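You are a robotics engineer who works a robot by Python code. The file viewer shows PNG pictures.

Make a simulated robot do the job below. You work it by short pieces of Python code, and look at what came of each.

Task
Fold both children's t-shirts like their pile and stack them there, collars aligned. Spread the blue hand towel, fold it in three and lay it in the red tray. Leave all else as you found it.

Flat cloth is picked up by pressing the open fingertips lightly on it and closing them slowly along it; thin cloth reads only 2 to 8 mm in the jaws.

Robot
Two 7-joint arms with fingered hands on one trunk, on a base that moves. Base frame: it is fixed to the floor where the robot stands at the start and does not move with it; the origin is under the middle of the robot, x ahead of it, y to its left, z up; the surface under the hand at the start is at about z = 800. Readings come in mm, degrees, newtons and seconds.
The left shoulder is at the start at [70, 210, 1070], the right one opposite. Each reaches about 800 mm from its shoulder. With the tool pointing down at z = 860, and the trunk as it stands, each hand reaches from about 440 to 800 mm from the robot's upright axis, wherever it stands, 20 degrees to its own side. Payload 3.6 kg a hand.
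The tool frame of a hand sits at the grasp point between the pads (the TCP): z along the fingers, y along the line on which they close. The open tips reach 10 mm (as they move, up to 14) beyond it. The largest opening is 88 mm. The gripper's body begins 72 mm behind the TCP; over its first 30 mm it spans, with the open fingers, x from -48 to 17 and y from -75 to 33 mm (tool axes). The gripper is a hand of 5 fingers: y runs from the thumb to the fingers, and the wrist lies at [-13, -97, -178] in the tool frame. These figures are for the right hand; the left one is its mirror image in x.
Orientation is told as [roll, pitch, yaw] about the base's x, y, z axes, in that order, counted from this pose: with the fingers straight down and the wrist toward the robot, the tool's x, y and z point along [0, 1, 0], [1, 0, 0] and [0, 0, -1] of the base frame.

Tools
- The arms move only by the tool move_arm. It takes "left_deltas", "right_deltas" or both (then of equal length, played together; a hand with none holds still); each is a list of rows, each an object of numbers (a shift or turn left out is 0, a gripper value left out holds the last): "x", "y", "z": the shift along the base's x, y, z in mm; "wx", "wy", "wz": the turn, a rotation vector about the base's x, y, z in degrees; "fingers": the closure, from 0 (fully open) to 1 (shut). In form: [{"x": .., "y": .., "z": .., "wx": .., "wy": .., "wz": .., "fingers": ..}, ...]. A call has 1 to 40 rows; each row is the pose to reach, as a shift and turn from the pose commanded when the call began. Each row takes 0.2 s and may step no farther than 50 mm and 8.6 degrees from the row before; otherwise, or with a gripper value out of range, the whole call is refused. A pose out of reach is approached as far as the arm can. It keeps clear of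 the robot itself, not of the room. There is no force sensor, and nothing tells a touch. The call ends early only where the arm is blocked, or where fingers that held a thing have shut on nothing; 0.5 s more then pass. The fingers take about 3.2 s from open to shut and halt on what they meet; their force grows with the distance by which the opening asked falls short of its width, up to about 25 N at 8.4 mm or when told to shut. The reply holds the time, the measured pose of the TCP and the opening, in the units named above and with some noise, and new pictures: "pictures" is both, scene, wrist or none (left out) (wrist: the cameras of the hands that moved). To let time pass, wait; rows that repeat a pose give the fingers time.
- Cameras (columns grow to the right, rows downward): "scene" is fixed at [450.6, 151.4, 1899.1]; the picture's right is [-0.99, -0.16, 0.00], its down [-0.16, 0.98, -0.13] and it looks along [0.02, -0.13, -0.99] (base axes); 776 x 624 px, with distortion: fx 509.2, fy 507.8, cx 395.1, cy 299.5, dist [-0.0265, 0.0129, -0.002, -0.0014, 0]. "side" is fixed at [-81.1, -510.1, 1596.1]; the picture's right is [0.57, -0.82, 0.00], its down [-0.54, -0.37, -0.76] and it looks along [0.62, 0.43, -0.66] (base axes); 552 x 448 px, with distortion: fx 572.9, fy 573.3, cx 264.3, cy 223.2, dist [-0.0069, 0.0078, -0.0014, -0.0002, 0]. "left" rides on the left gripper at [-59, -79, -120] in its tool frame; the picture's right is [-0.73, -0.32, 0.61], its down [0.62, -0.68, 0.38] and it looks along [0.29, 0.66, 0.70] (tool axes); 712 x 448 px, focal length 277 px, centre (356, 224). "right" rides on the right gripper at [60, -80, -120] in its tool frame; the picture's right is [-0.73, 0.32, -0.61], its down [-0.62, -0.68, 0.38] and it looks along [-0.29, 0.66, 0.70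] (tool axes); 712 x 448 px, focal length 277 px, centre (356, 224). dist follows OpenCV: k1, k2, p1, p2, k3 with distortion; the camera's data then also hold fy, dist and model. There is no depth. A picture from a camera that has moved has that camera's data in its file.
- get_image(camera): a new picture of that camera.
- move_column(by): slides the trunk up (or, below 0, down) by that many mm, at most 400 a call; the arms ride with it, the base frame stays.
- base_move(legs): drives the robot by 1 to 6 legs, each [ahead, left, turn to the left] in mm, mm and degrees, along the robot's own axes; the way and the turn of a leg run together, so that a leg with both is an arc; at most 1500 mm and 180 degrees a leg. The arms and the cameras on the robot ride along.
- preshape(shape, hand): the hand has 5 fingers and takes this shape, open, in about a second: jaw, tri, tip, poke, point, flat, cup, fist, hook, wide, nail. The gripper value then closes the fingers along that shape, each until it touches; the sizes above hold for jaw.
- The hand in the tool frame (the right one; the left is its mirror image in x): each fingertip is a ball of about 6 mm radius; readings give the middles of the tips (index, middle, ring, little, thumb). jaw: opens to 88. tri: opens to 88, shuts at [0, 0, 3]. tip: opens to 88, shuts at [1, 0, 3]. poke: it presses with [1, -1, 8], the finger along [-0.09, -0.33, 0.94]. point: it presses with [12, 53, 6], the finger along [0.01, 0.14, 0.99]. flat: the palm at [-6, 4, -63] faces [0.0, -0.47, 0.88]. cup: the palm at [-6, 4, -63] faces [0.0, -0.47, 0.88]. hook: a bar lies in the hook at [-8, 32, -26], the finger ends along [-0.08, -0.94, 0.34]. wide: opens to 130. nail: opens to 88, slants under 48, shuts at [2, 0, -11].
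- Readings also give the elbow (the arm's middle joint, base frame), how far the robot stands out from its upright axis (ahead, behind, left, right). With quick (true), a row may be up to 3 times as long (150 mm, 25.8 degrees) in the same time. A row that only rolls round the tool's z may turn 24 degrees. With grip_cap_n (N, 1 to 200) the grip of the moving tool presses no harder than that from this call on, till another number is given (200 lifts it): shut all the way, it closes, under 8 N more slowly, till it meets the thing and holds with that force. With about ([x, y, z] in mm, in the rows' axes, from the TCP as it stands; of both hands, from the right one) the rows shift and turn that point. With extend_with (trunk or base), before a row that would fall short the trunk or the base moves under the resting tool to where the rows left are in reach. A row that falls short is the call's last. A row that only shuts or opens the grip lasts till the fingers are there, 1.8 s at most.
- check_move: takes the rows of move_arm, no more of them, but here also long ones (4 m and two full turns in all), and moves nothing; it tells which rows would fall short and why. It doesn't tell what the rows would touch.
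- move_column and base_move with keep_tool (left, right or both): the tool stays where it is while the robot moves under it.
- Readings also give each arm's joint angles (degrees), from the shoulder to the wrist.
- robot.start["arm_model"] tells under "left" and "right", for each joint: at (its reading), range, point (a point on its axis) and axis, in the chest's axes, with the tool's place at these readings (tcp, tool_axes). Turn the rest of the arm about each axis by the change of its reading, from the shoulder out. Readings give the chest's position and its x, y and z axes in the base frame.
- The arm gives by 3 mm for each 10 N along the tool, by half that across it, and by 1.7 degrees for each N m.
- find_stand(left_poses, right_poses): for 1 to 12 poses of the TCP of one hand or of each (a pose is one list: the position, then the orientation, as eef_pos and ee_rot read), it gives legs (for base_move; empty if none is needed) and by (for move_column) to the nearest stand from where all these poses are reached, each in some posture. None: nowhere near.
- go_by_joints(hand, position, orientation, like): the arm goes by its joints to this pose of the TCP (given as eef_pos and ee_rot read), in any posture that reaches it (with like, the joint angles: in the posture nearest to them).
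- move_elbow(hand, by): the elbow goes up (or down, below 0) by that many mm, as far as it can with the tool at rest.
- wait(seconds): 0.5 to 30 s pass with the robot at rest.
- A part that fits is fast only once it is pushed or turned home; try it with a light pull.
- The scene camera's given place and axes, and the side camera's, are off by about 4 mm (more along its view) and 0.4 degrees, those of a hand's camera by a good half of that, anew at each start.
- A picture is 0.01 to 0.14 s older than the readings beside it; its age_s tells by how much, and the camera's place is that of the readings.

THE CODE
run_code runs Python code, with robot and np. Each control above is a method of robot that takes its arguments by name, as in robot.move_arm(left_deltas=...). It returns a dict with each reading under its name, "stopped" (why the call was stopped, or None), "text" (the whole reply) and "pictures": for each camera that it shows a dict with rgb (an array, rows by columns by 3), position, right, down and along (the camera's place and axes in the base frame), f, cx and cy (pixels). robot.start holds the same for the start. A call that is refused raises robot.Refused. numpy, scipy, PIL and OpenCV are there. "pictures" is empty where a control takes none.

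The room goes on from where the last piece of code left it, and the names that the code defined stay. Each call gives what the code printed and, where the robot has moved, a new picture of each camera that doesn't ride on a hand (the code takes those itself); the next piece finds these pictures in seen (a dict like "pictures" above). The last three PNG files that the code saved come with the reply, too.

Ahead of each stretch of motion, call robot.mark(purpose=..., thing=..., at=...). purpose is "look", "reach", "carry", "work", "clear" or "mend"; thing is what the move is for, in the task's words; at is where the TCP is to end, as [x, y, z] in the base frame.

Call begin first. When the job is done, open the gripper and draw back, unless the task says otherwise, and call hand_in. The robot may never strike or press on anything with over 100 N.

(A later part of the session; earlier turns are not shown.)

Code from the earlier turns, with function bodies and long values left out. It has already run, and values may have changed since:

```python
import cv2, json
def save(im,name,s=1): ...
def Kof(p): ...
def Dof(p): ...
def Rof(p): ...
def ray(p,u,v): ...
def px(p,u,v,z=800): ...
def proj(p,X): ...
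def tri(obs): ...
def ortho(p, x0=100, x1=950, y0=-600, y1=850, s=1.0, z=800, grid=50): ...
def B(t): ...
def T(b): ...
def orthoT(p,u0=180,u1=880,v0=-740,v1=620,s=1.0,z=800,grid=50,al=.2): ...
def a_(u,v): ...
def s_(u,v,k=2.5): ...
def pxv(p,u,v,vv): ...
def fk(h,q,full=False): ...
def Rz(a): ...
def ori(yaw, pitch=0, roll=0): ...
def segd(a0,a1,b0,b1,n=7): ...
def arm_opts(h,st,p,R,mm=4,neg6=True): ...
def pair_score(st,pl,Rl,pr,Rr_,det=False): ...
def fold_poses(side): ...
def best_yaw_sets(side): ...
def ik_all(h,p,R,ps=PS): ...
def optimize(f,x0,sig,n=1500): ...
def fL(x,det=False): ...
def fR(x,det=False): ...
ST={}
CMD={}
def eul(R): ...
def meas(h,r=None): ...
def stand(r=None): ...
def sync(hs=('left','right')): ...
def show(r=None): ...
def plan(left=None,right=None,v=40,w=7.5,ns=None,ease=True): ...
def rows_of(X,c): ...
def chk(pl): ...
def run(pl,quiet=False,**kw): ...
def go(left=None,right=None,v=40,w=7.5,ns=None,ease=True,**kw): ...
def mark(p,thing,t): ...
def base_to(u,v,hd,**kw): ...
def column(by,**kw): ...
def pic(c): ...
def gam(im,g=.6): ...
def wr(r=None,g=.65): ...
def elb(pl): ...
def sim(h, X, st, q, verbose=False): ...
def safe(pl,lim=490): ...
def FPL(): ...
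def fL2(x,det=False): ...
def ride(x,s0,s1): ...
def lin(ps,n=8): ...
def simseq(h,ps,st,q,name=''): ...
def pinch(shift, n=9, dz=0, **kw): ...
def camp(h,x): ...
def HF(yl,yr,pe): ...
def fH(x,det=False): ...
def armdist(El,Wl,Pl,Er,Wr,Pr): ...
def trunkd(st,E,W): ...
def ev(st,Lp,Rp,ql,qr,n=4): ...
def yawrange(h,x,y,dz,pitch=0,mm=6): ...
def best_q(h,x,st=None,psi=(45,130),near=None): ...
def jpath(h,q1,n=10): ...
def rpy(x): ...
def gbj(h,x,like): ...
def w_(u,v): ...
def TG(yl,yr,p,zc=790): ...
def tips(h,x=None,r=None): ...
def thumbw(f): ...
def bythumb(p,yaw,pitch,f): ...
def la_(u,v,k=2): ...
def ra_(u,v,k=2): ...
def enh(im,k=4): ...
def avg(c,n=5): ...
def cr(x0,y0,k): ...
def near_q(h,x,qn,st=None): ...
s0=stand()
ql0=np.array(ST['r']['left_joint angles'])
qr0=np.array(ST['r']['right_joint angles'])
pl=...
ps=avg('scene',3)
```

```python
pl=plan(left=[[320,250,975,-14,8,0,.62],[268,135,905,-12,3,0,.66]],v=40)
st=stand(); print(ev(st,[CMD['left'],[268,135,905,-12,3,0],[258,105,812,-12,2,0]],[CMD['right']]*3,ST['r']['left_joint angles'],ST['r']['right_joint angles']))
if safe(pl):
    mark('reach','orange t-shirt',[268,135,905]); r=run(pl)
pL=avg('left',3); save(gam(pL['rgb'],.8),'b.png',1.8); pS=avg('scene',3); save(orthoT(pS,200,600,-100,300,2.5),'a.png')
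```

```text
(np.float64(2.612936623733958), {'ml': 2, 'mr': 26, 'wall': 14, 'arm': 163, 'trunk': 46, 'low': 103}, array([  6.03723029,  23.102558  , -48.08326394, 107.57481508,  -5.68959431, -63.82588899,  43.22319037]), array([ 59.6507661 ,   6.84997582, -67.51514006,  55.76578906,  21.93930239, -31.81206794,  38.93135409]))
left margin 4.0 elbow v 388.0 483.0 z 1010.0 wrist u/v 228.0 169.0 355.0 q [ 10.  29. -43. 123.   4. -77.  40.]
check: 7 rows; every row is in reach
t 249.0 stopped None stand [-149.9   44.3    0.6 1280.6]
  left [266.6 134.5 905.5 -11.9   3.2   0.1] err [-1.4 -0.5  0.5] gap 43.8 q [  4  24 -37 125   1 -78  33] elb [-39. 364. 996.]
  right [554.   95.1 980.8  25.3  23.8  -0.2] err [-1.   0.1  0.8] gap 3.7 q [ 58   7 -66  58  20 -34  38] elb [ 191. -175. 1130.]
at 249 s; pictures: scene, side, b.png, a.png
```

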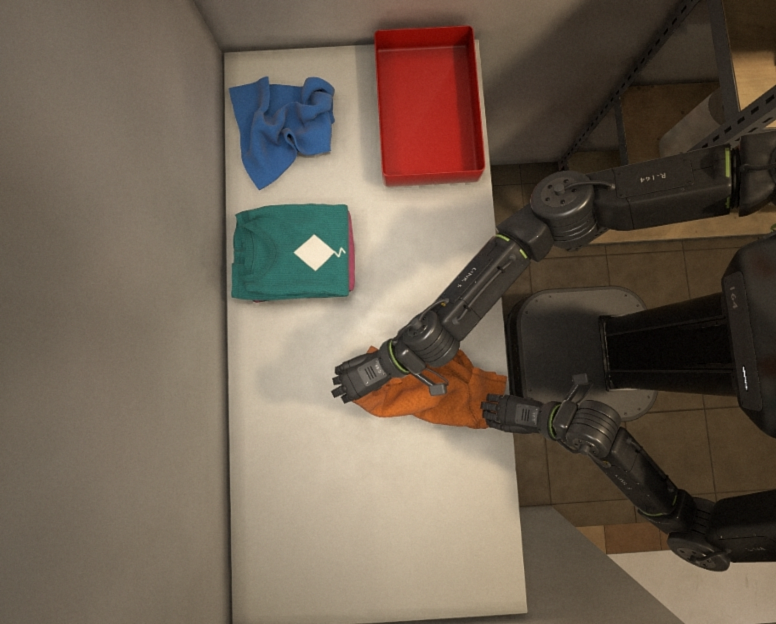

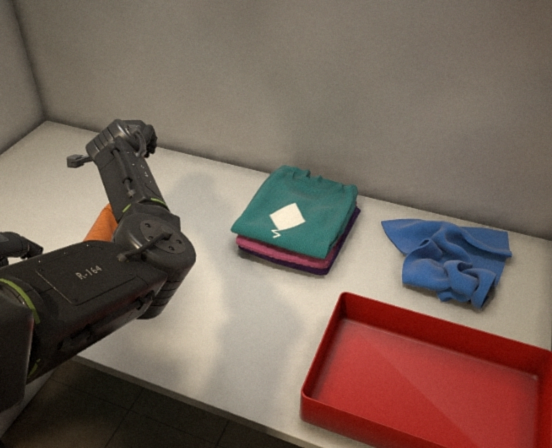

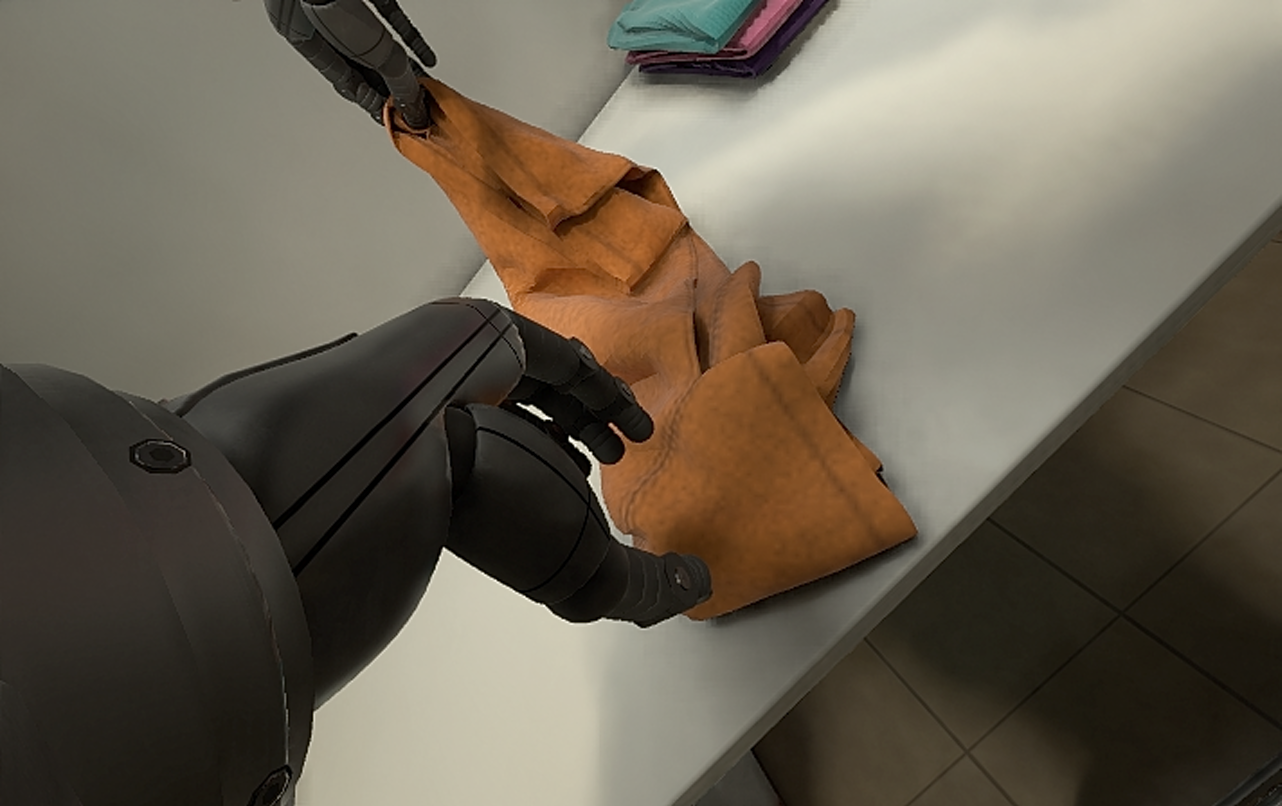

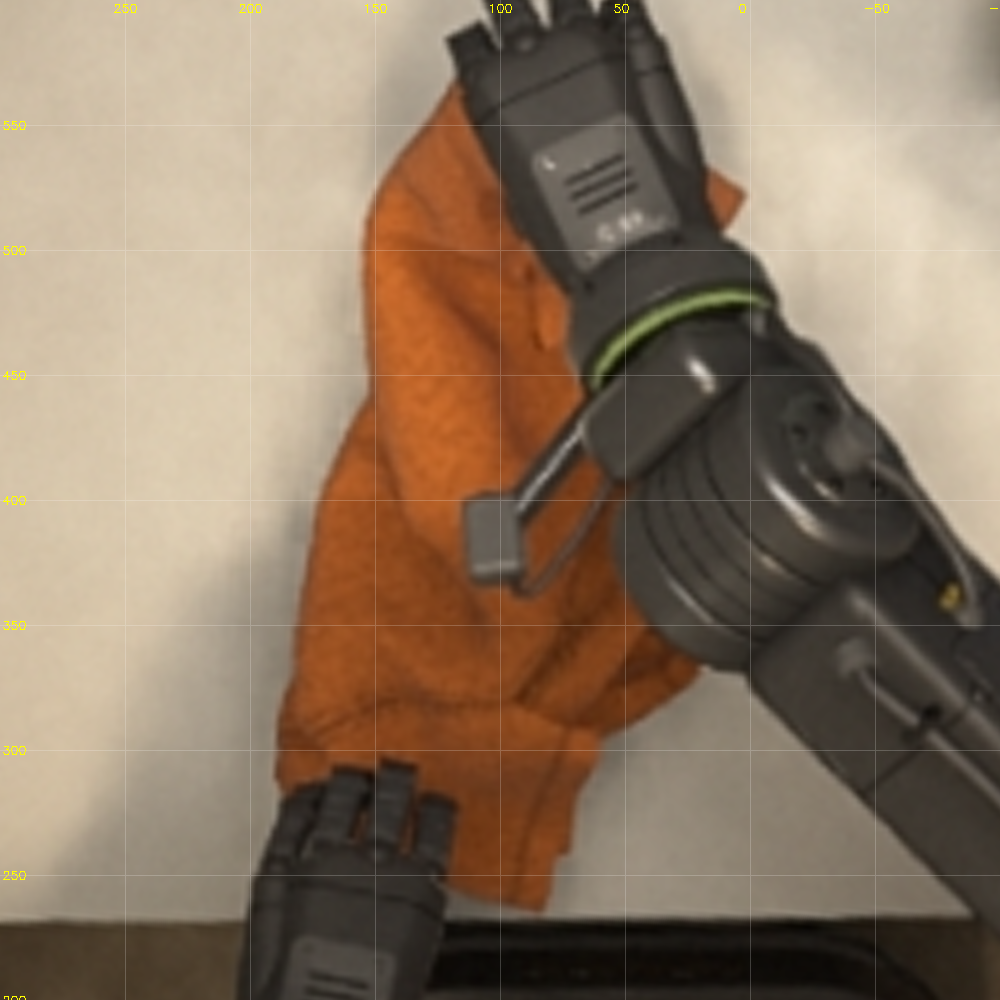

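```python
def so(p,u,v,z=800): return (p,*proj(p,B([u,v,z]))[0])   # ortho position -> observation
def tr(*obs):
    X,e=tri(list(obs)); return T(X).round(1),e
print('cuff top',tr((pL,916/1.8,535/1.8),so(pS,236,83)))
print('cuff low',tr((pL,785/1.8,343/1.8),so(pS,308,61)))
print('step',tr((pL,881/1.8,470/1.8),so(pS,259,73)))
print('armpit',tr((pL,702/1.8,376/1.8),so(pS,318,94)))
print('other',tr((pL,853/1.8,312/1.8),so(pS,332,20)))
for a in [(700,618),(800,582),(916,535)]: print(a,T(px(pL,a[0]/1.8,a[1]/1.8,806)).round())
print('edge',T(px(pL,862/1.8,622/1.8,800)).round(),T(px(pL,1100/1.8,392/1.8,800)).round())
save(enh(pL['rgb'][120:360,330:530],5),'b.png')
```

```text
cuff top (array([238.3,  86.3, 809.6]), [3.5, 3.5])
cuff low (array([315.7,  62.3, 849.8]), [1.6, 1.6])
step (array([262.4,  75.9, 815.5]), [3.2, 3.2])
armpit (array([326.9,  94.8, 863.5]), [3.2, 3.2])
other (array([333.5,  22.4, 805.9]), [2.3, 2.3])
(700, 618) [279. 184. 806.]
(800, 582) [258. 136. 806.]
(916, 535) [240.  90. 806.]
edge [233. 129. 800.] [233.   8. 800.]
at 249 s; pictures: b.png
```

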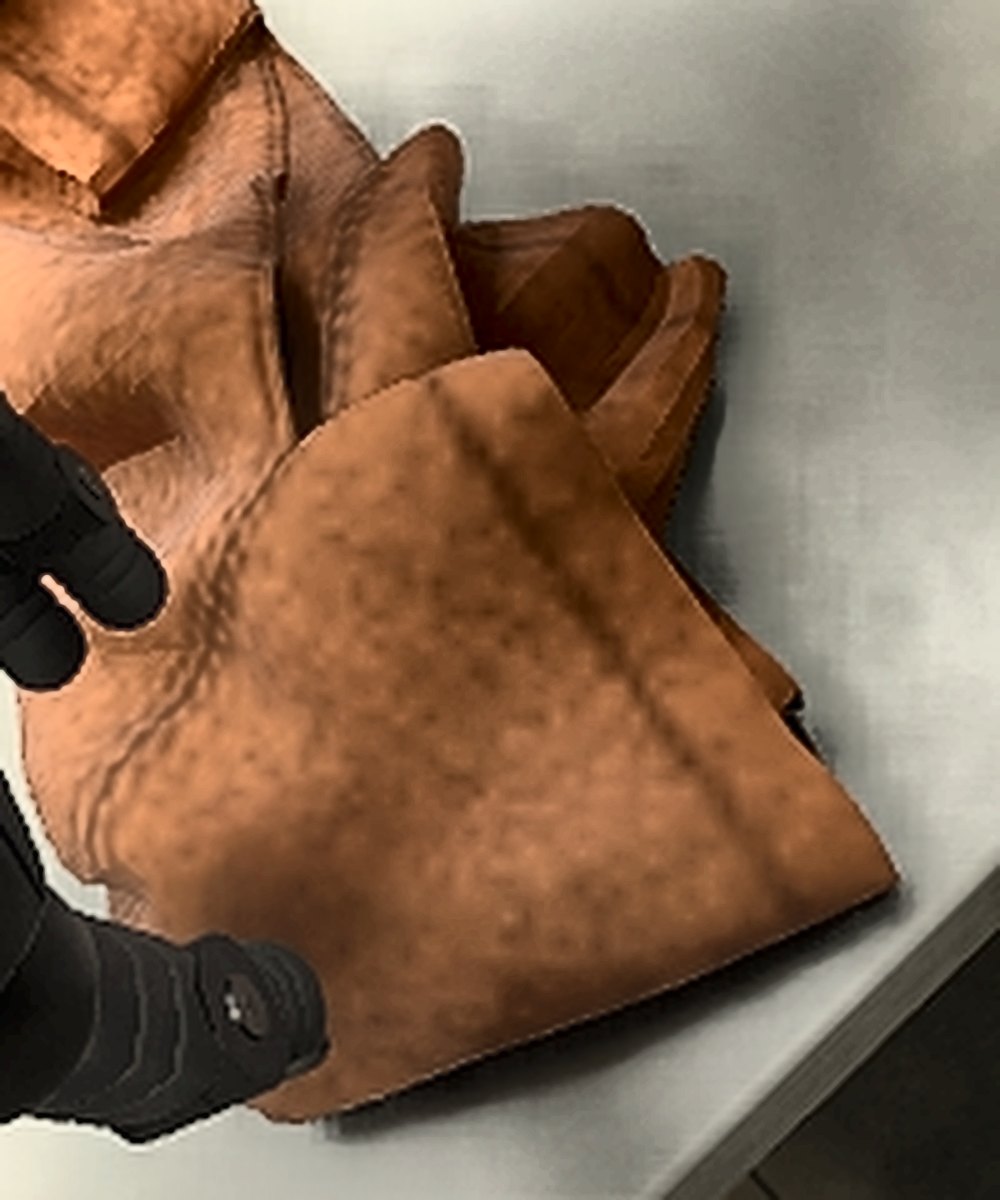

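```python
f0=1-28/130
a=bythumb([238,108,845],-20,22,f0); b=bythumb([241,104,815],-20,27,f0); c=bythumb([242,104,806.8],-20,27,f0)
print(a.round(1),c.round(1))
pl=plan(left=[a,b,c],v=[30,20,8])
if safe(pl):
    mark('reach','orange t-shirt',c); r=run(pl,pictures='wrist'); print(tips('left'))
    pL=r['pictures']['left']; save(enh(pL['rgb'][130:420,260:560],3),'b.png')
```

```text
[254.5 102.  854.9 -20.   22.    0.    0.8] [257.6  98.3 818.2 -20.   27.    0.    0.8]
left margin 10.0 elbow v 348.0 385.0 z 988.0 wrist u/v 153.0 167.0 168.0 q [-11.  21. -37. 106. -31. -28.  46.]
check: 7 rows; every row is in reach
t 250.7 stopped None stand [-149.9   44.3    0.6 1280.6]
  left [256.5  98.  819.4 -20.2  26.9   0.1] err [-1.1 -0.3  1.2] gap 27.7 q [-13  20 -36 107 -30 -28  43] elb [-125.  344.  989.]
  right [554.   95.  980.9  25.3  23.8  -0.2] err [-1.  -0.   0.9] gap 3.7 q [ 58   7 -66  58  20 -34  38] elb [ 191. -175. 1130.]
[[272.3  86.9 824.6]
 [277.8 100.2 826.2]
 [281.8 113.  829.2]
 [282.8 126.3 840. ]
 [240.  103.8 808.2]]
at 251 s; pictures: scene, side, b.png
```

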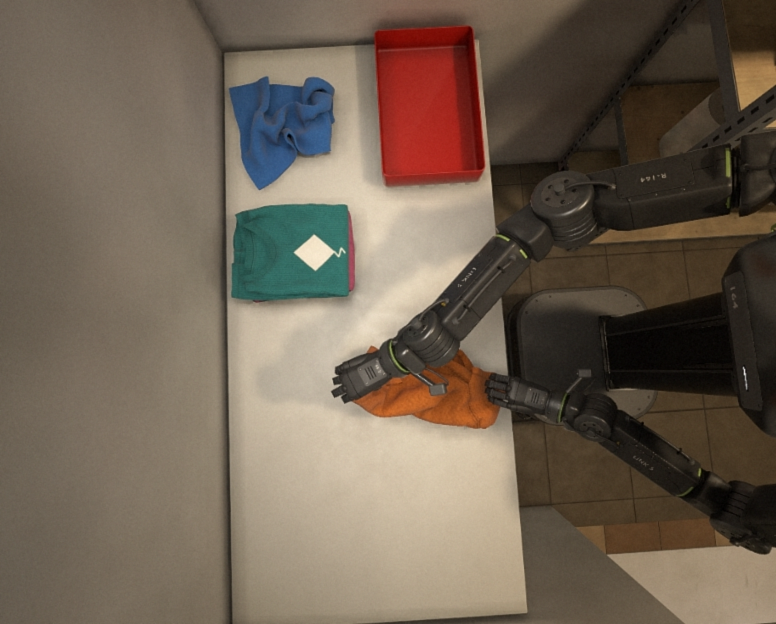

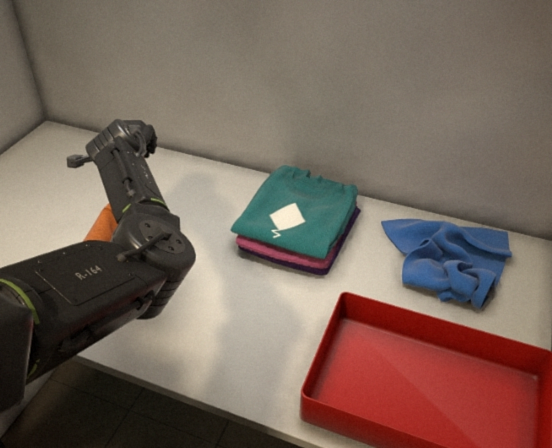

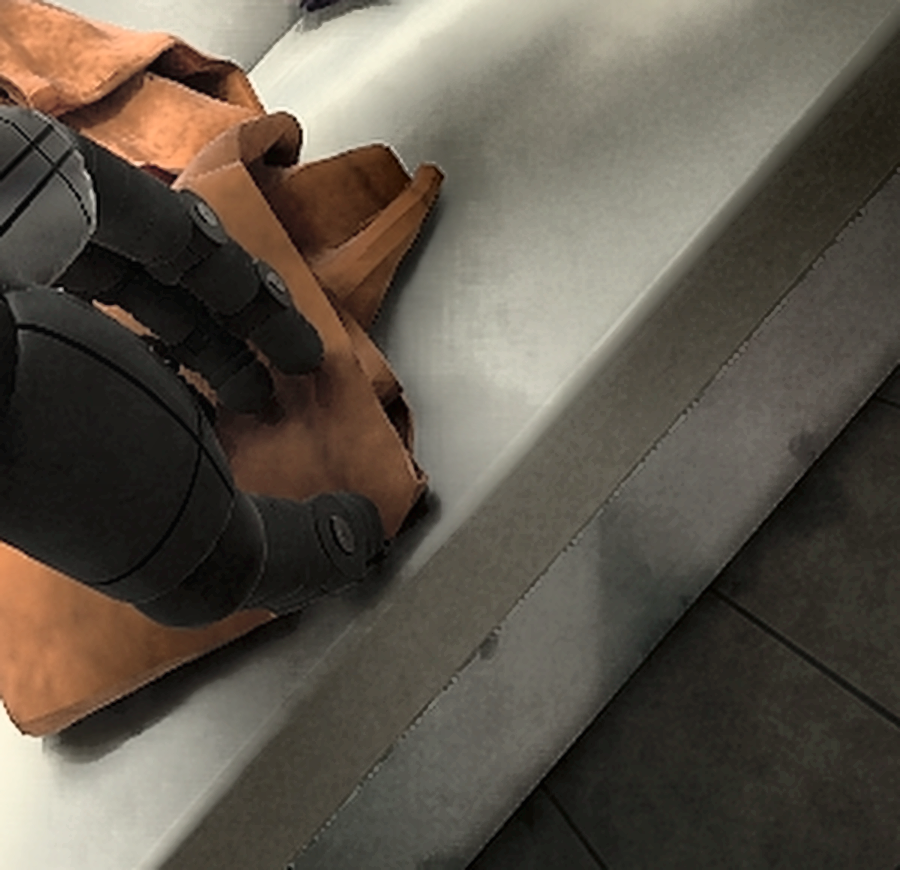

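```python
X=np.array([bythumb([242+9*s,104-3.3*s,805.8],-20,27-10*s,min(1,f0+(1-f0)*s*1.02)) for s in np.linspace(0,1,8)[1:]]); X[-1,6]=1
mark('work','orange t-shirt',X[-1]); r=run({'left':X},grip_cap_n=15,pictures='wrist'); print(r['left_fingertips'])
a=r['pictures']['left']
pl=plan(left=[[256,104,835,-20,17,0,1],[262,125,880,-20,15,0,1]],v=[12,22])
if safe(pl): r=run(pl,pictures='wrist')
pL=r['pictures']['left']; save(np.hstack([enh(a['rgb'][130:420,260:560],2),enh(pL['rgb'][130:420,260:560],2)]),'b.png'); save(gam(pL['rgb'],.8),'c.png',1.6)
```

```text
t 253.8 stopped None stand [-149.9   44.3    0.6 1280.7]
  left [254.3  98.5 811.9 -20.1  17.4  -0. ] err [-1.5 -0.5  2.4] gap 0.0 q [ -6  23 -41 109 -18 -40  38] elb [-93. 356. 990.]
  right [553.7  94.8 981.   25.2  23.8  -0.2] err [-1.3 -0.2  1. ] gap 3.7 q [ 58   7 -66  58  20 -34  38] elb [ 190. -175. 1130.]
[[-5.1, 5.1, 3.6], [9.1, 3.4, 4.6], [22.8, -0.5, 0.6], [36.3, 2.1, -10.0], [0.4, -1.8, 3.4]]
left margin 23.0 elbow v 358.0 383.0 z 990.0 wrist u/v 135.0 161.0 185.0 q [ -3.  28. -37. 121.  -4. -54.  31.]
check: 6 rows; every row is in reach
t 256.3 stopped None stand [-149.9   44.3    0.6 1279.2]
  left [260.5 124.7 880.8 -20.   15.2  -0.1] err [-1.5 -0.3  0.8] gap 0.0 q [ -2  31 -40 123  -6 -54  35] elb [ -71.  395. 1005.]
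  right [554.   95.1 980.8  25.3  23.8  -0.2] err [-1.   0.1  0.8] gap 3.7 q [ 58   7 -66  58  20 -34  38] elb [ 190. -176. 1129.]
at 257 s; pictures: scene, side, b.png, c.png
```

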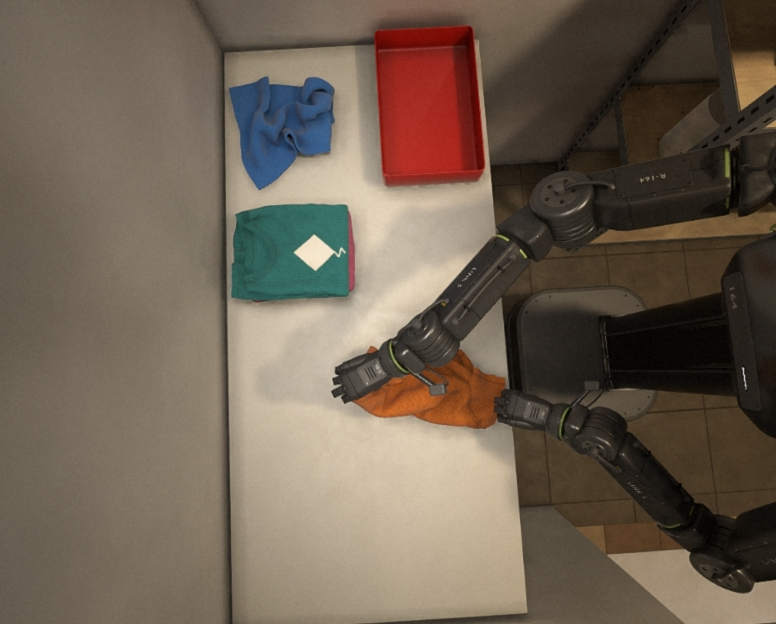

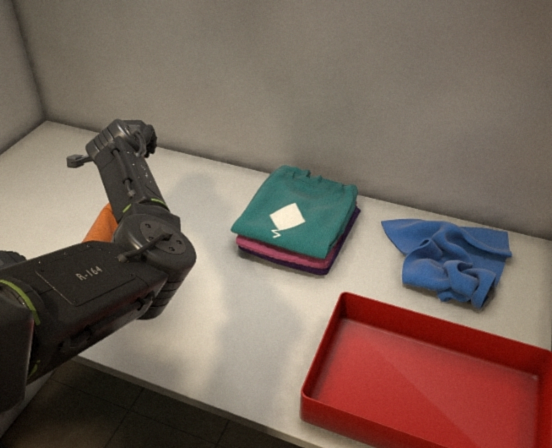

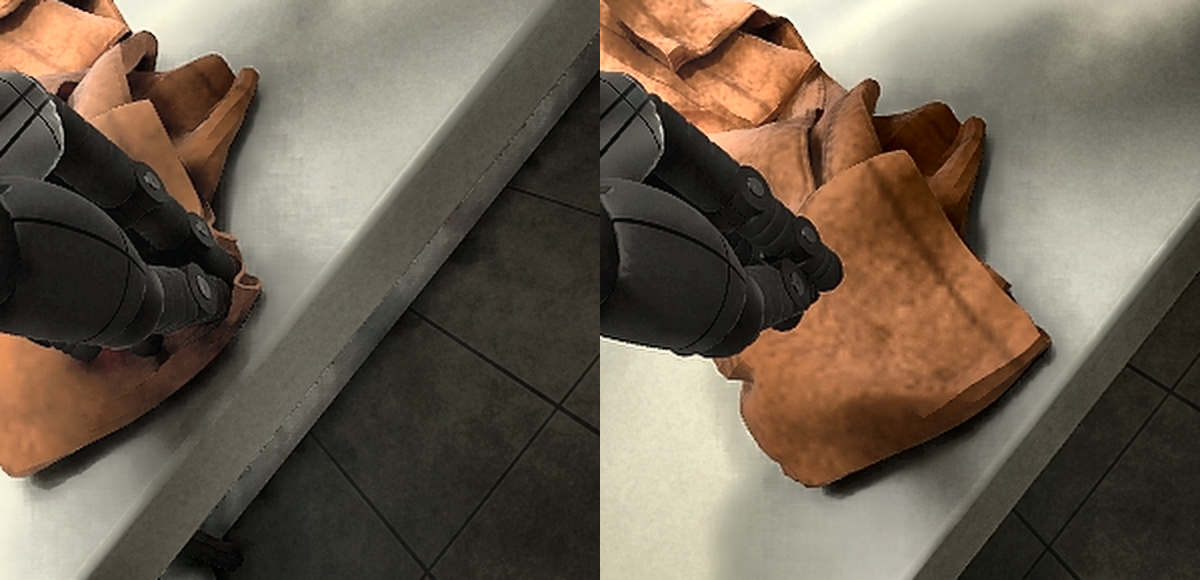

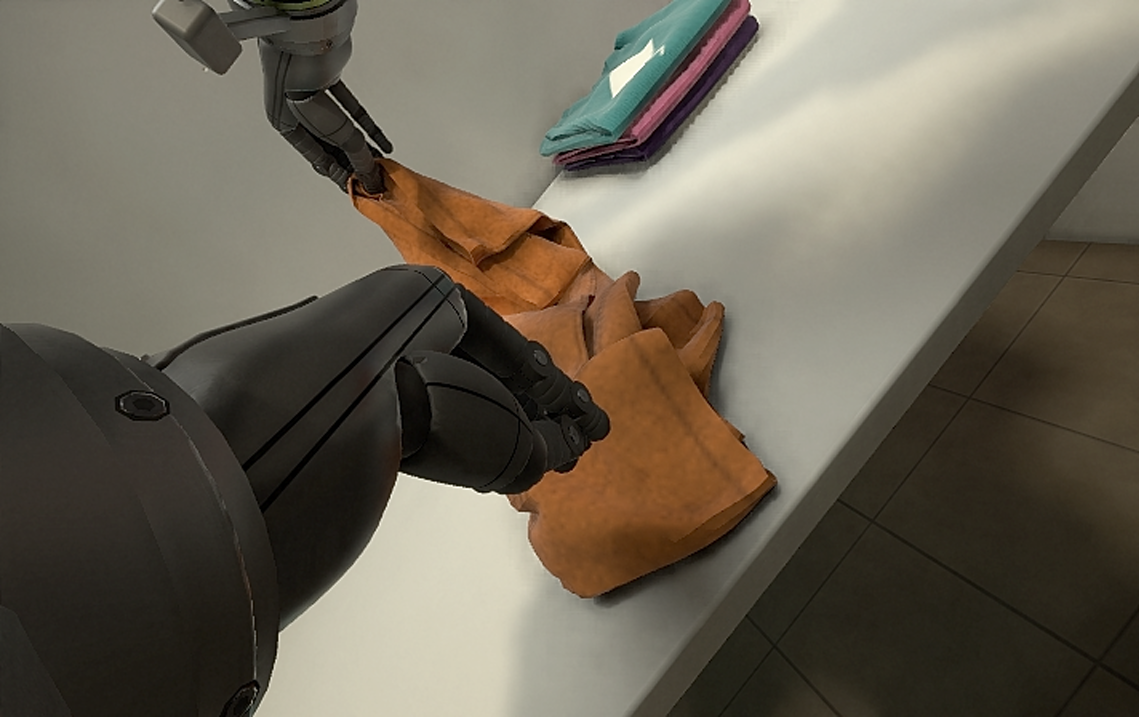

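```python
pL=avg('left',3)
for z in (803,808):
    print(z,[T(px(pL,a[0]/1.6,a[1]/1.6,z)).round(1)[:2].tolist() for a in [(777,484),(740,518),(700,548),(650,577),(590,598),(746,441)]])
print('edge',[T(px(pL,a[0]/1.6,a[1]/1.6,800)).round(1)[:2].tolist() for a in [(838,470),(740,588),(660,680)]])
im=pL['rgb'].copy(); k=5; c0=(330,240); im=enh(im[c0[1]:c0[1]+170,c0[0]:c0[0]+230],k)
for uu in (225,233,240,250,260,270):
    P_=proj(pL,np.array([B([uu,vv,800]) for vv in range(60,200,10)]))
    cv2.polylines(im,[((P_+.5-c0)*k).astype(np.int32)],False,(255,255,0) if uu==233 else (0,200,255),1)
for vv in (80,100,120,140):
    P_=proj(pL,np.array([B([uu,vv,800]) for uu in (225,270)])); cv2.polylines(im,[((P_+.5-c0)*k).astype(np.int32)],False,(0,255,0),1)
save(im,'b.png')
```

```text
803 [[243.4, 90.9], [246.5, 110.9], [251.9, 131.2], [261.6, 155.8], [279.3, 185.1], [267.0, 83.0]]
808 [[240.3, 91.3], [243.4, 110.7], [248.6, 130.5], [258.0, 154.4], [275.2, 182.8], [263.2, 83.7]]
edge [[230.1, 73.1], [231.0, 131.1], [232.8, 177.8]]
at 257 s; pictures: b.png
```

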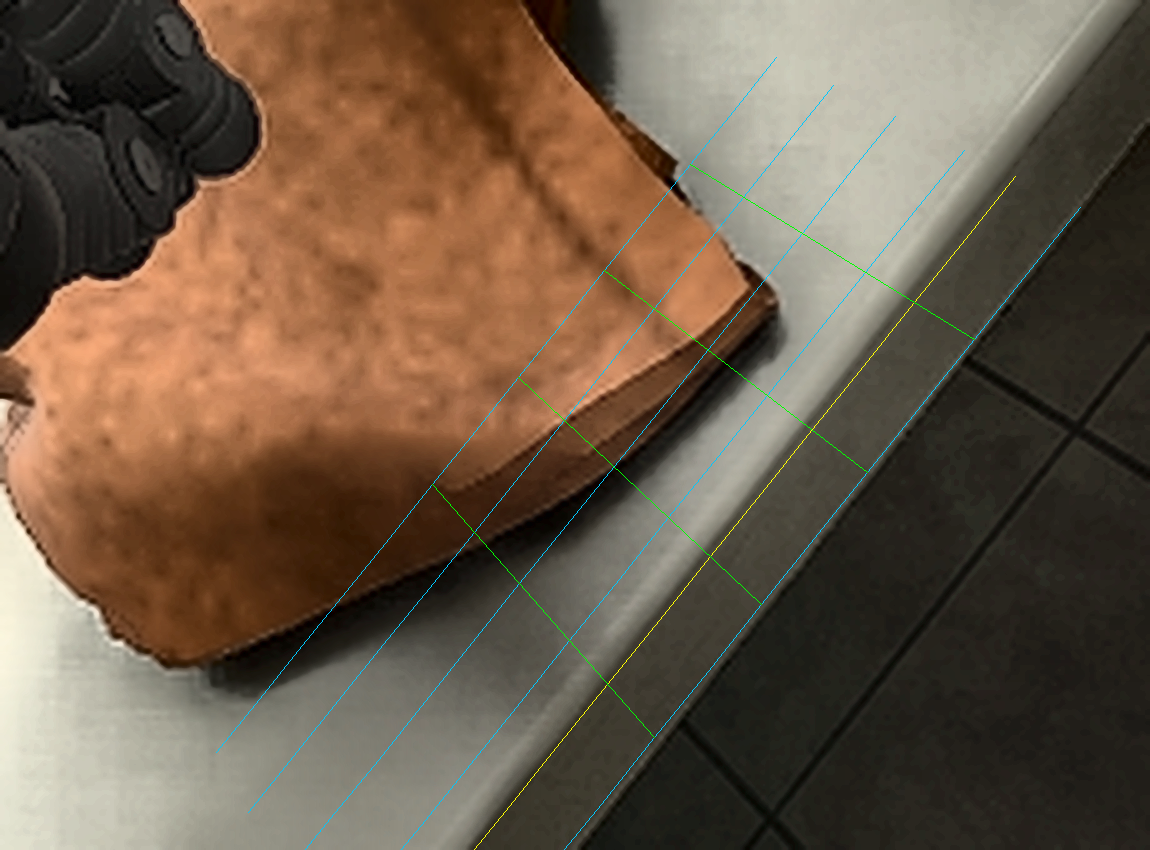

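```python
def bytips(th,d,zf,yaw,G=130.):
    dz=zf-th[2]; g=max(0,np.hypot(d,dz)-12); return bythumb(th,yaw,np.degrees(np.arctan2(dz,d)),1-g/G)
yw=-14
a=bytips([226,116,835],43,848,yw); b=bytips([227,114,808],43,822,yw); c=bytips([227.5,113,798.5],42,812.5,yw)
pl=plan(left=[a,b,c],v=[22,20,8],ns=[5,1.5,1.5])
print(c.round(2))
if safe(pl):
    mark('mend','orange t-shirt',c); r=run(pl,pictures='wrist'); print(tips('left'))
    pL=r['pictures']['left']; save(enh(pL['rgb'][130:420,260:560],3),'b.png')
```

```text
[247.05 108.13 808.06 -14.    18.43   0.     0.75]
left margin 22.0 elbow v 348.0 384.0 z 986.0 wrist u/v 131.0 156.0 180.0 q [ -9.  21. -40. 108. -26. -42.  46.]
check: 9 rows; every row is in reach
t 259.0 stopped None stand [-149.9   44.3    0.6 1279.2]
  left [246.  108.  808.7 -14.1  18.4   0.2] err [-1.  -0.1  0.6] gap 33.0 q [-11  21 -39 110 -27 -42  45] elb [-115.  346.  987.]
  right [553.9  94.9 980.8  25.3  23.8  -0.2] err [-1.1 -0.1  0.8] gap 3.7 q [ 58   7 -66  58  20 -34  38] elb [ 191. -175. 1129.]
[[265.7  98.3 812.7]
 [270.4 111.  813. ]
 [272.5 124.6 815.3]
 [273.3 138.2 825.4]
 [225.4 113.5 798.4]]
at 259 s; pictures: scene, side, b.png
```

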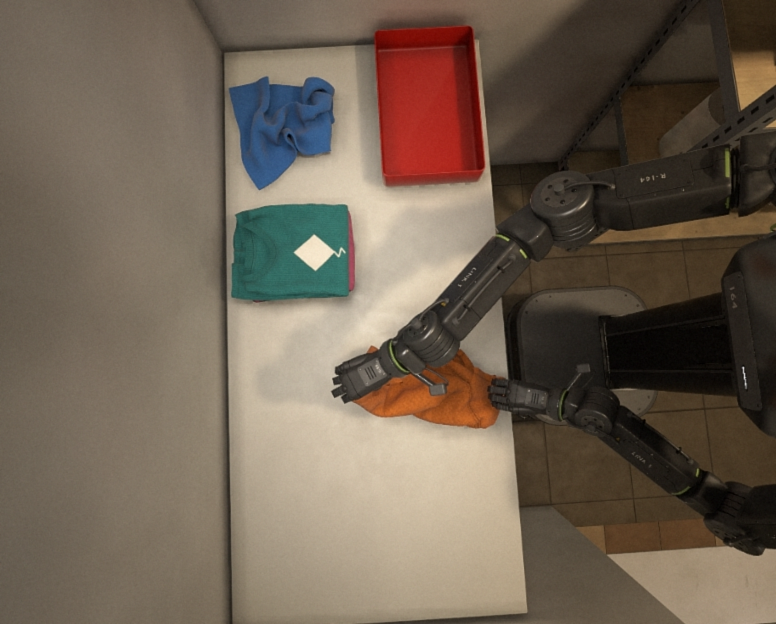

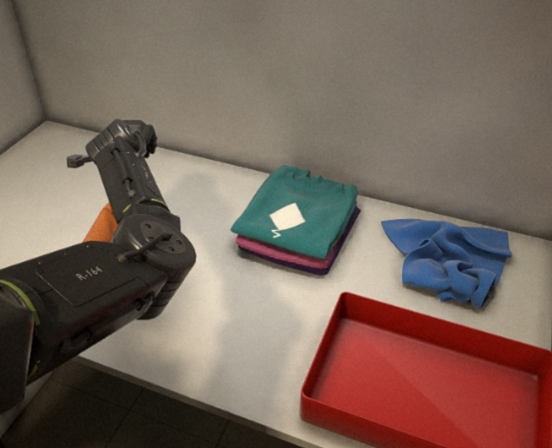

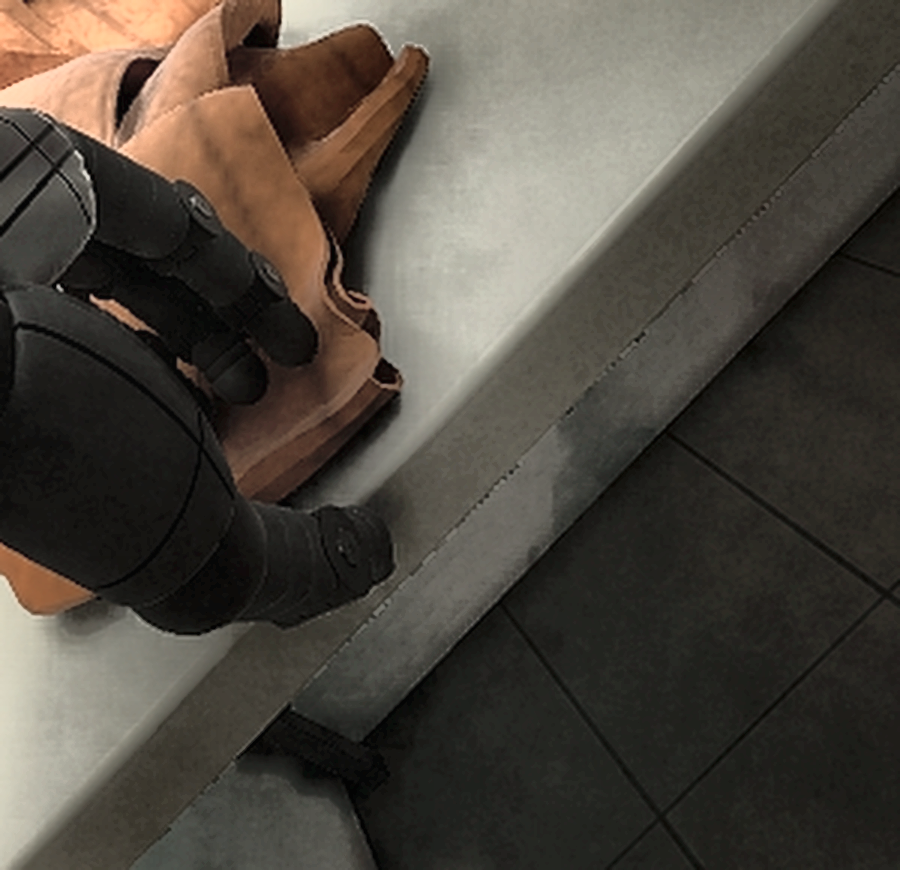

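```python
th=[228.5,113,799]
X=[bytips(th,d,zf,yw) for d,zf in [(37,811),(32,809.5),(27,808),(22,807),(17,806.5),(13,806)]]
e=bythumb([228.5,113,799.5],yw,28,1.0); X=np.array(X+[e]); print(X.round(2))
r=run({'left':X},pictures='wrist'); print(r['left_fingertips'])
pL=r['pictures']['left']; save(enh(pL['rgb'][130:420,260:560],3),'b.png')
```

```text
[[245.68 108.72 807.46 -14.    17.97   0.     0.79]
 [243.28 109.32 806.6  -14.    18.17   0.     0.83]
 [240.88 109.91 805.74 -14.    18.43   0.     0.87]
 [238.43 110.52 805.11 -14.    19.98   0.     0.91]
 [235.91 111.15 804.71 -14.    23.81   0.     0.95]
 [233.86 111.66 804.31 -14.    28.3    0.     0.98]
 [232.73 111.95 804.08 -14.    28.     0.     1.  ]]
t 261.0 stopped None stand [-149.9   44.3    0.6 1280.5]
  left [232.  110.9 807.5 -14.   28.4  -0.1] err [-0.7 -1.   3.4] gap 9.9 q [-20  17 -33 107 -48 -26  56] elb [-163.  327.  993.]
  right [553.8  94.7 980.9  25.2  23.8  -0.2] err [-1.2 -0.3  0.9] gap 3.7 q [ 58   7 -66  58  20 -34  38] elb [ 191. -175. 1130.]
[[-5.5, 5.2, 4.5], [10.4, 8.4, 2.6], [24.1, 0.6, 0.8], [35.6, -0.3, -9.5], [0.4, -22.5, 3.0]]
at 262 s; pictures: scene, side, b.png
```

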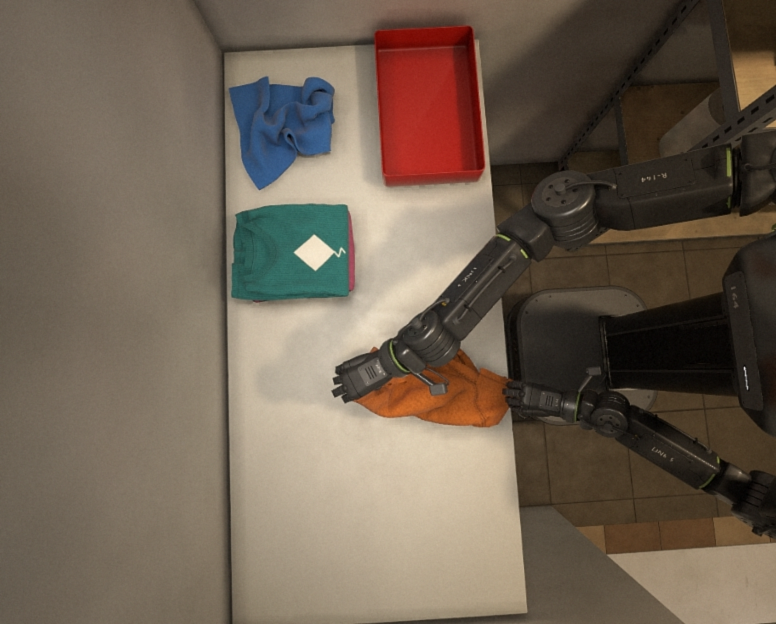

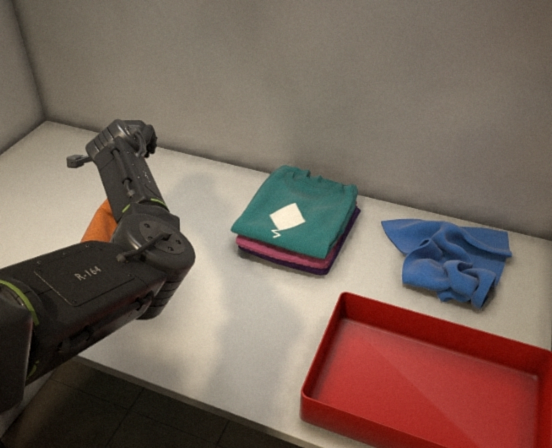

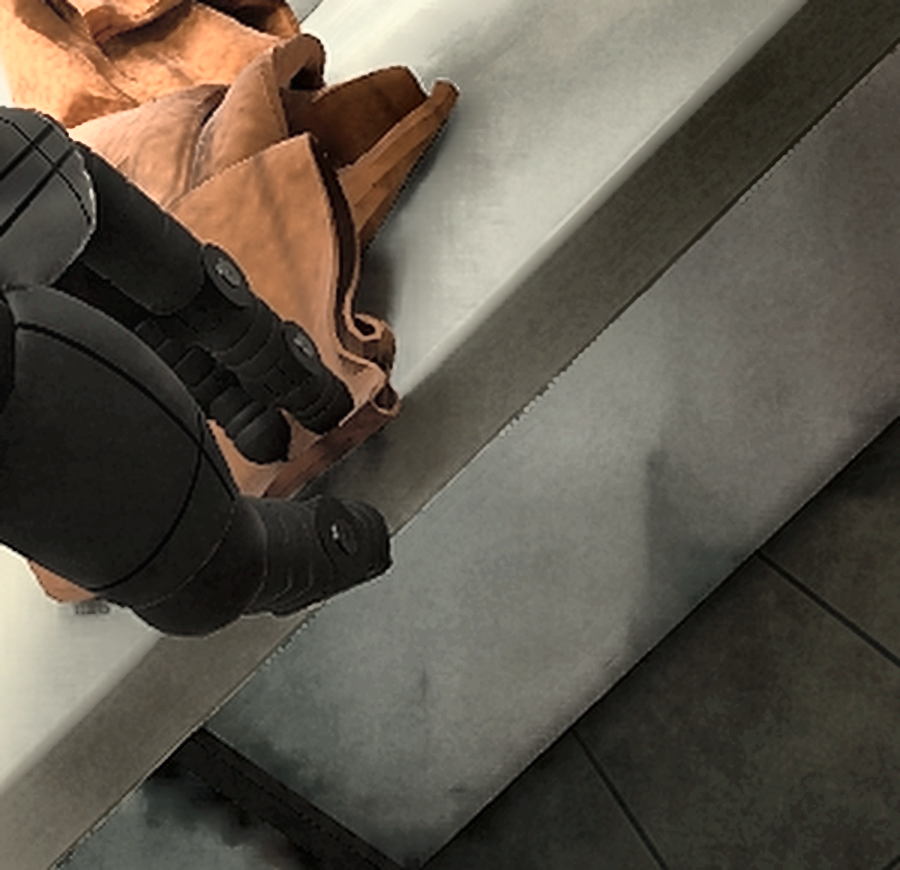

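```python
X=[bytips([214,116,799],26,816,yw),bytips([214,116,799],33,819,yw),bytips([215,116,795],33,812,yw),bytips([216,115,793],32,807.5,yw),
   bytips([217,115,794],26,807,yw),bytips([219,114.5,796],20,806.5,yw),bytips([221,114,798.5],15,806,yw),bythumb([223,114,800.5],yw,27,1.0)]
X=np.array(X); print(X.round(2))
r=run({'left':X},pictures='wrist'); print(r['left_fingertips'])
pL=r['pictures']['left']; save(enh(pL['rgb'][130:420,260:560],3),'b.png')
```

```text
[[225.33 113.17 809.52 -14.    33.18   0.     0.85]
 [228.71 112.33 811.2  -14.    31.22   0.     0.8 ]
 [229.88 112.29 805.76 -14.    27.26   0.     0.81]
 [230.52 111.38 802.53 -14.    24.38   0.     0.82]
 [228.58 112.11 802.62 -14.    26.57   0.     0.87]
 [227.7  112.33 803.22 -14.    27.7    0.     0.92]
 [227.36 112.41 804.13 -14.    26.57   0.     0.96]
 [227.31 112.93 805.01 -14.    27.     0.     1.  ]]
t 264.5 stopped None stand [-149.9   44.3    0.6 1279.9]
  left [226.5 111.8 808.1 -14.   27.1   0. ] err [-0.8 -1.1  3.1] gap 0.0 q [-20  19 -35 108 -46 -29  56] elb [-160.  337.  994.]
  right [553.6  94.6 981.1  25.2  23.8  -0.2] err [-1.4 -0.4  1.1] gap 3.7 q [ 58   7 -66  58  20 -34  38] elb [ 191. -175. 1130.]
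[[-6.1, 3.7, 3.7], [10.2, 6.9, 4.1], [22.8, 0.4, 1.7], [36.2, 1.2, -10.4], [0.0, -7.7, 3.8]]
at 265 s; pictures: scene, side, b.png
```

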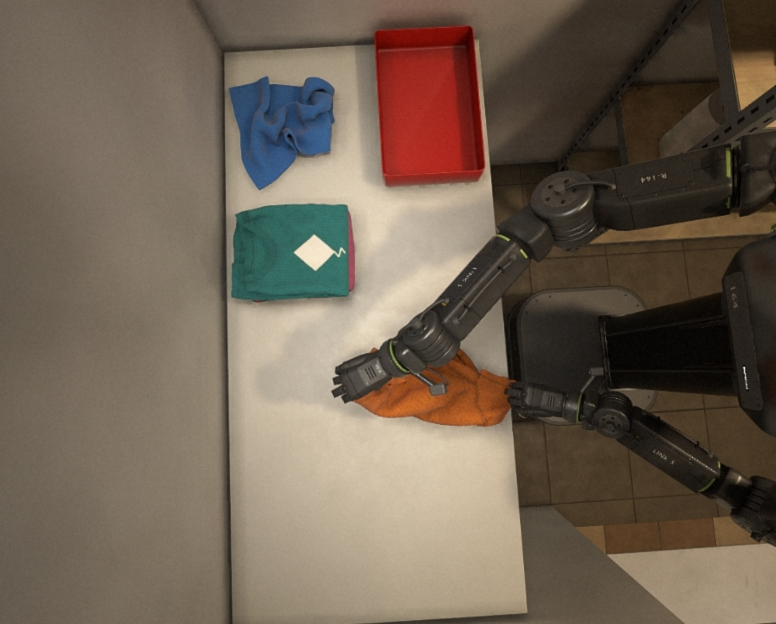

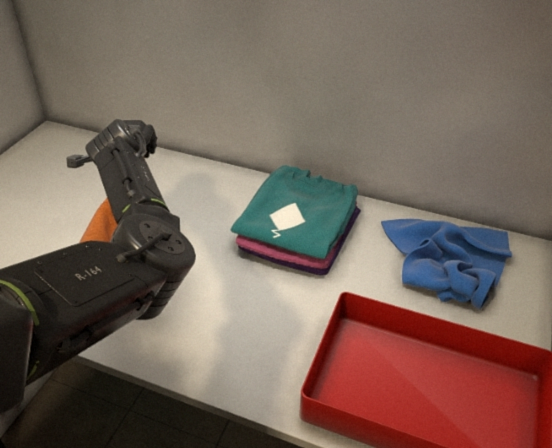

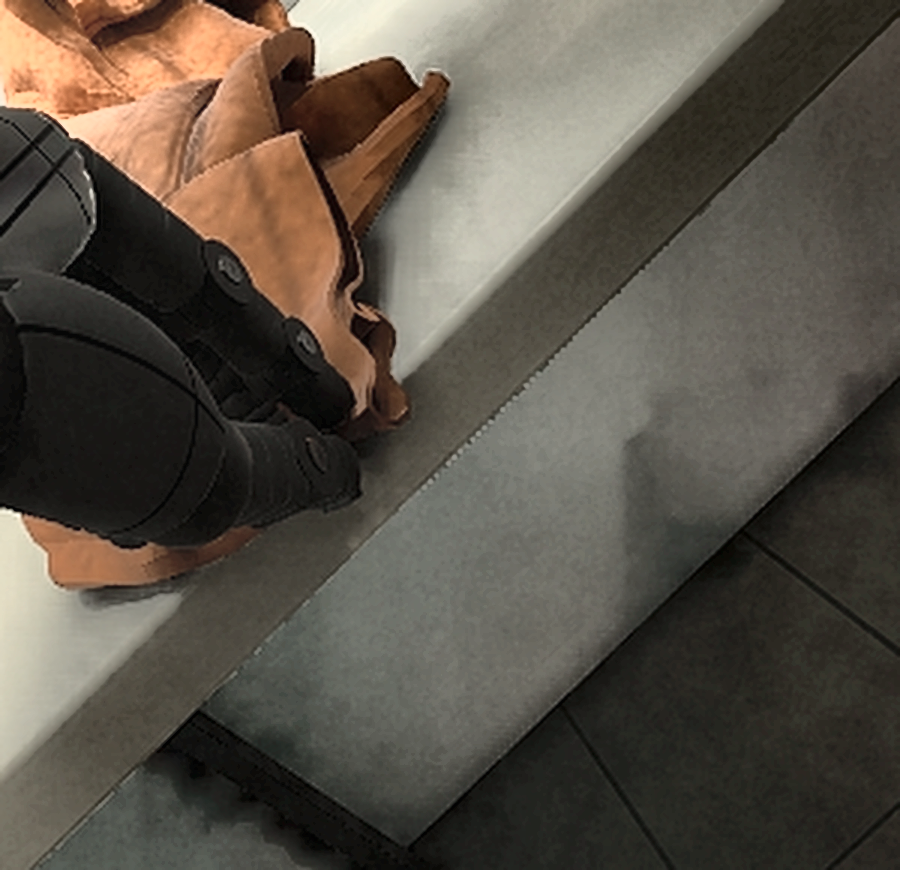

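```python
pl=plan(left=[[228,114,825,-14,26,0,1],[238,130,865,-15,22,0,1]],v=[10,20])
if safe(pl): r=run(pl,pictures='wrist'); print(r['left_fingertips'])
pL=r['pictures']['left']; save(enh(pL['rgb'][130:420,260:560],3),'b.png')
```

```text
left margin 23.0 elbow v 330.0 381.0 z 991.0 wrist u/v 90.0 166.0 183.0 q [-13.  28. -37. 121. -23. -45.  44.]
check: 6 rows; every row is in reach
t 267.3 stopped None stand [-149.9   44.3    0.6 1279.8]
  left [236.6 130.  865.9 -15.1  21.9   0. ] err [-1.4 -0.   0.9] gap 0.0 q [-13  29 -38 123 -24 -45  45] elb [-124.  385. 1004.]
  right [553.8  95.1 980.9  25.3  23.8  -0.2] err [-1.2  0.1  0.9] gap 3.7 q [ 58   7 -66  58  20 -34  38] elb [ 191. -175. 1129.]
[[-6.9, -3.6, 0.4], [10.5, 6.4, 3.7], [22.4, -0.9, 0.5], [34.2, 0.5, -9.8], [3.9, -1.7, 2.1]]
at 267 s; pictures: scene, side, b.png
```

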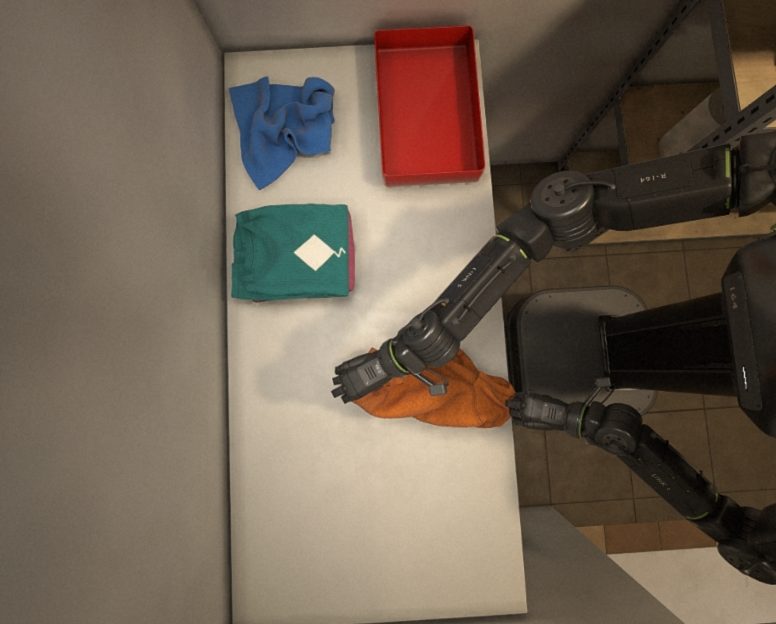

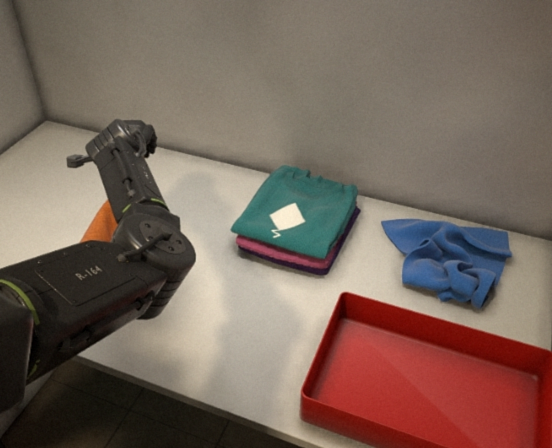

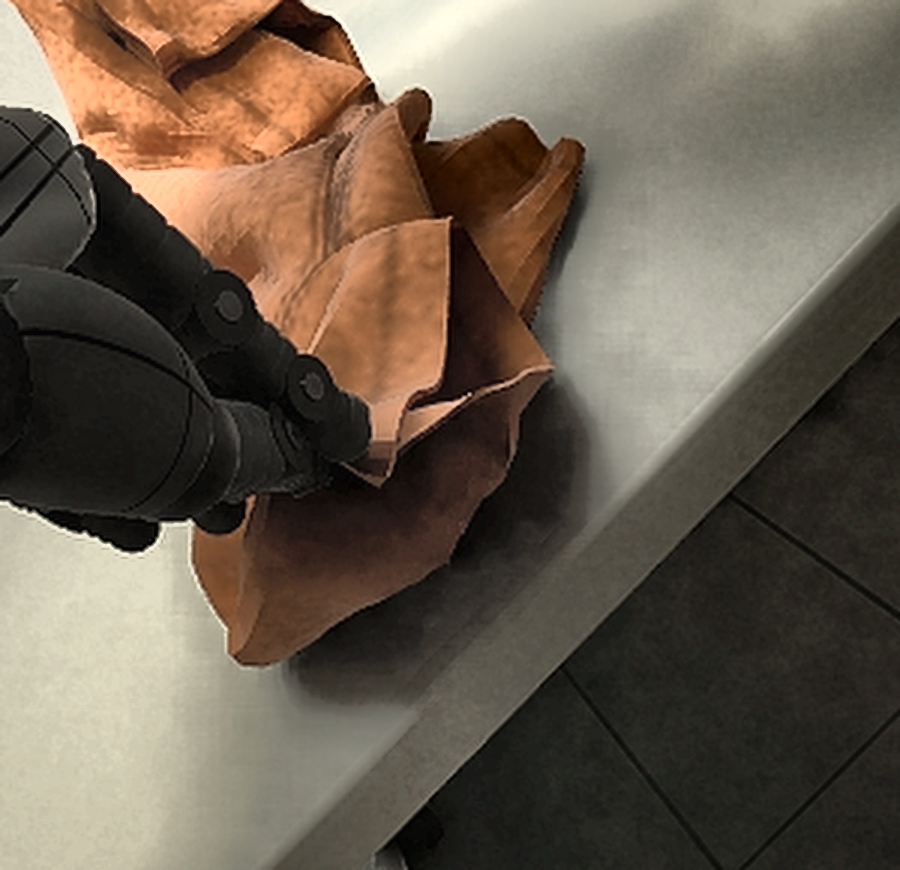

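```python
pl=plan(left=[[262,185,905,-15,18,0,1],[290,250,900,-15,14,0,1],[305,292,870,-15,10,0,1]],v=25)
if safe(pl):
    mark('work','orange t-shirt',[305,292,870]); r=run(pl,pictures='wrist'); print(r['left_fingertips'])
pL=r['pictures']['left']; save(gam(pL['rgb'],.8),'b.png',1.7); pS=avg('scene',3); save(orthoT(pS,200,650,-100,400,2.2),'a.png')
```

```text
left margin 16.0 elbow v 398.0 500.0 z 1008.0 wrist u/v 186.0 191.0 337.0 q [  4.  55. -35. 113.  19. -40.  38.]
  TOO NEAR A WALL
check: 9 rows; every row is in reach
at 267 s; pictures: scene, side, b.png, a.png
```

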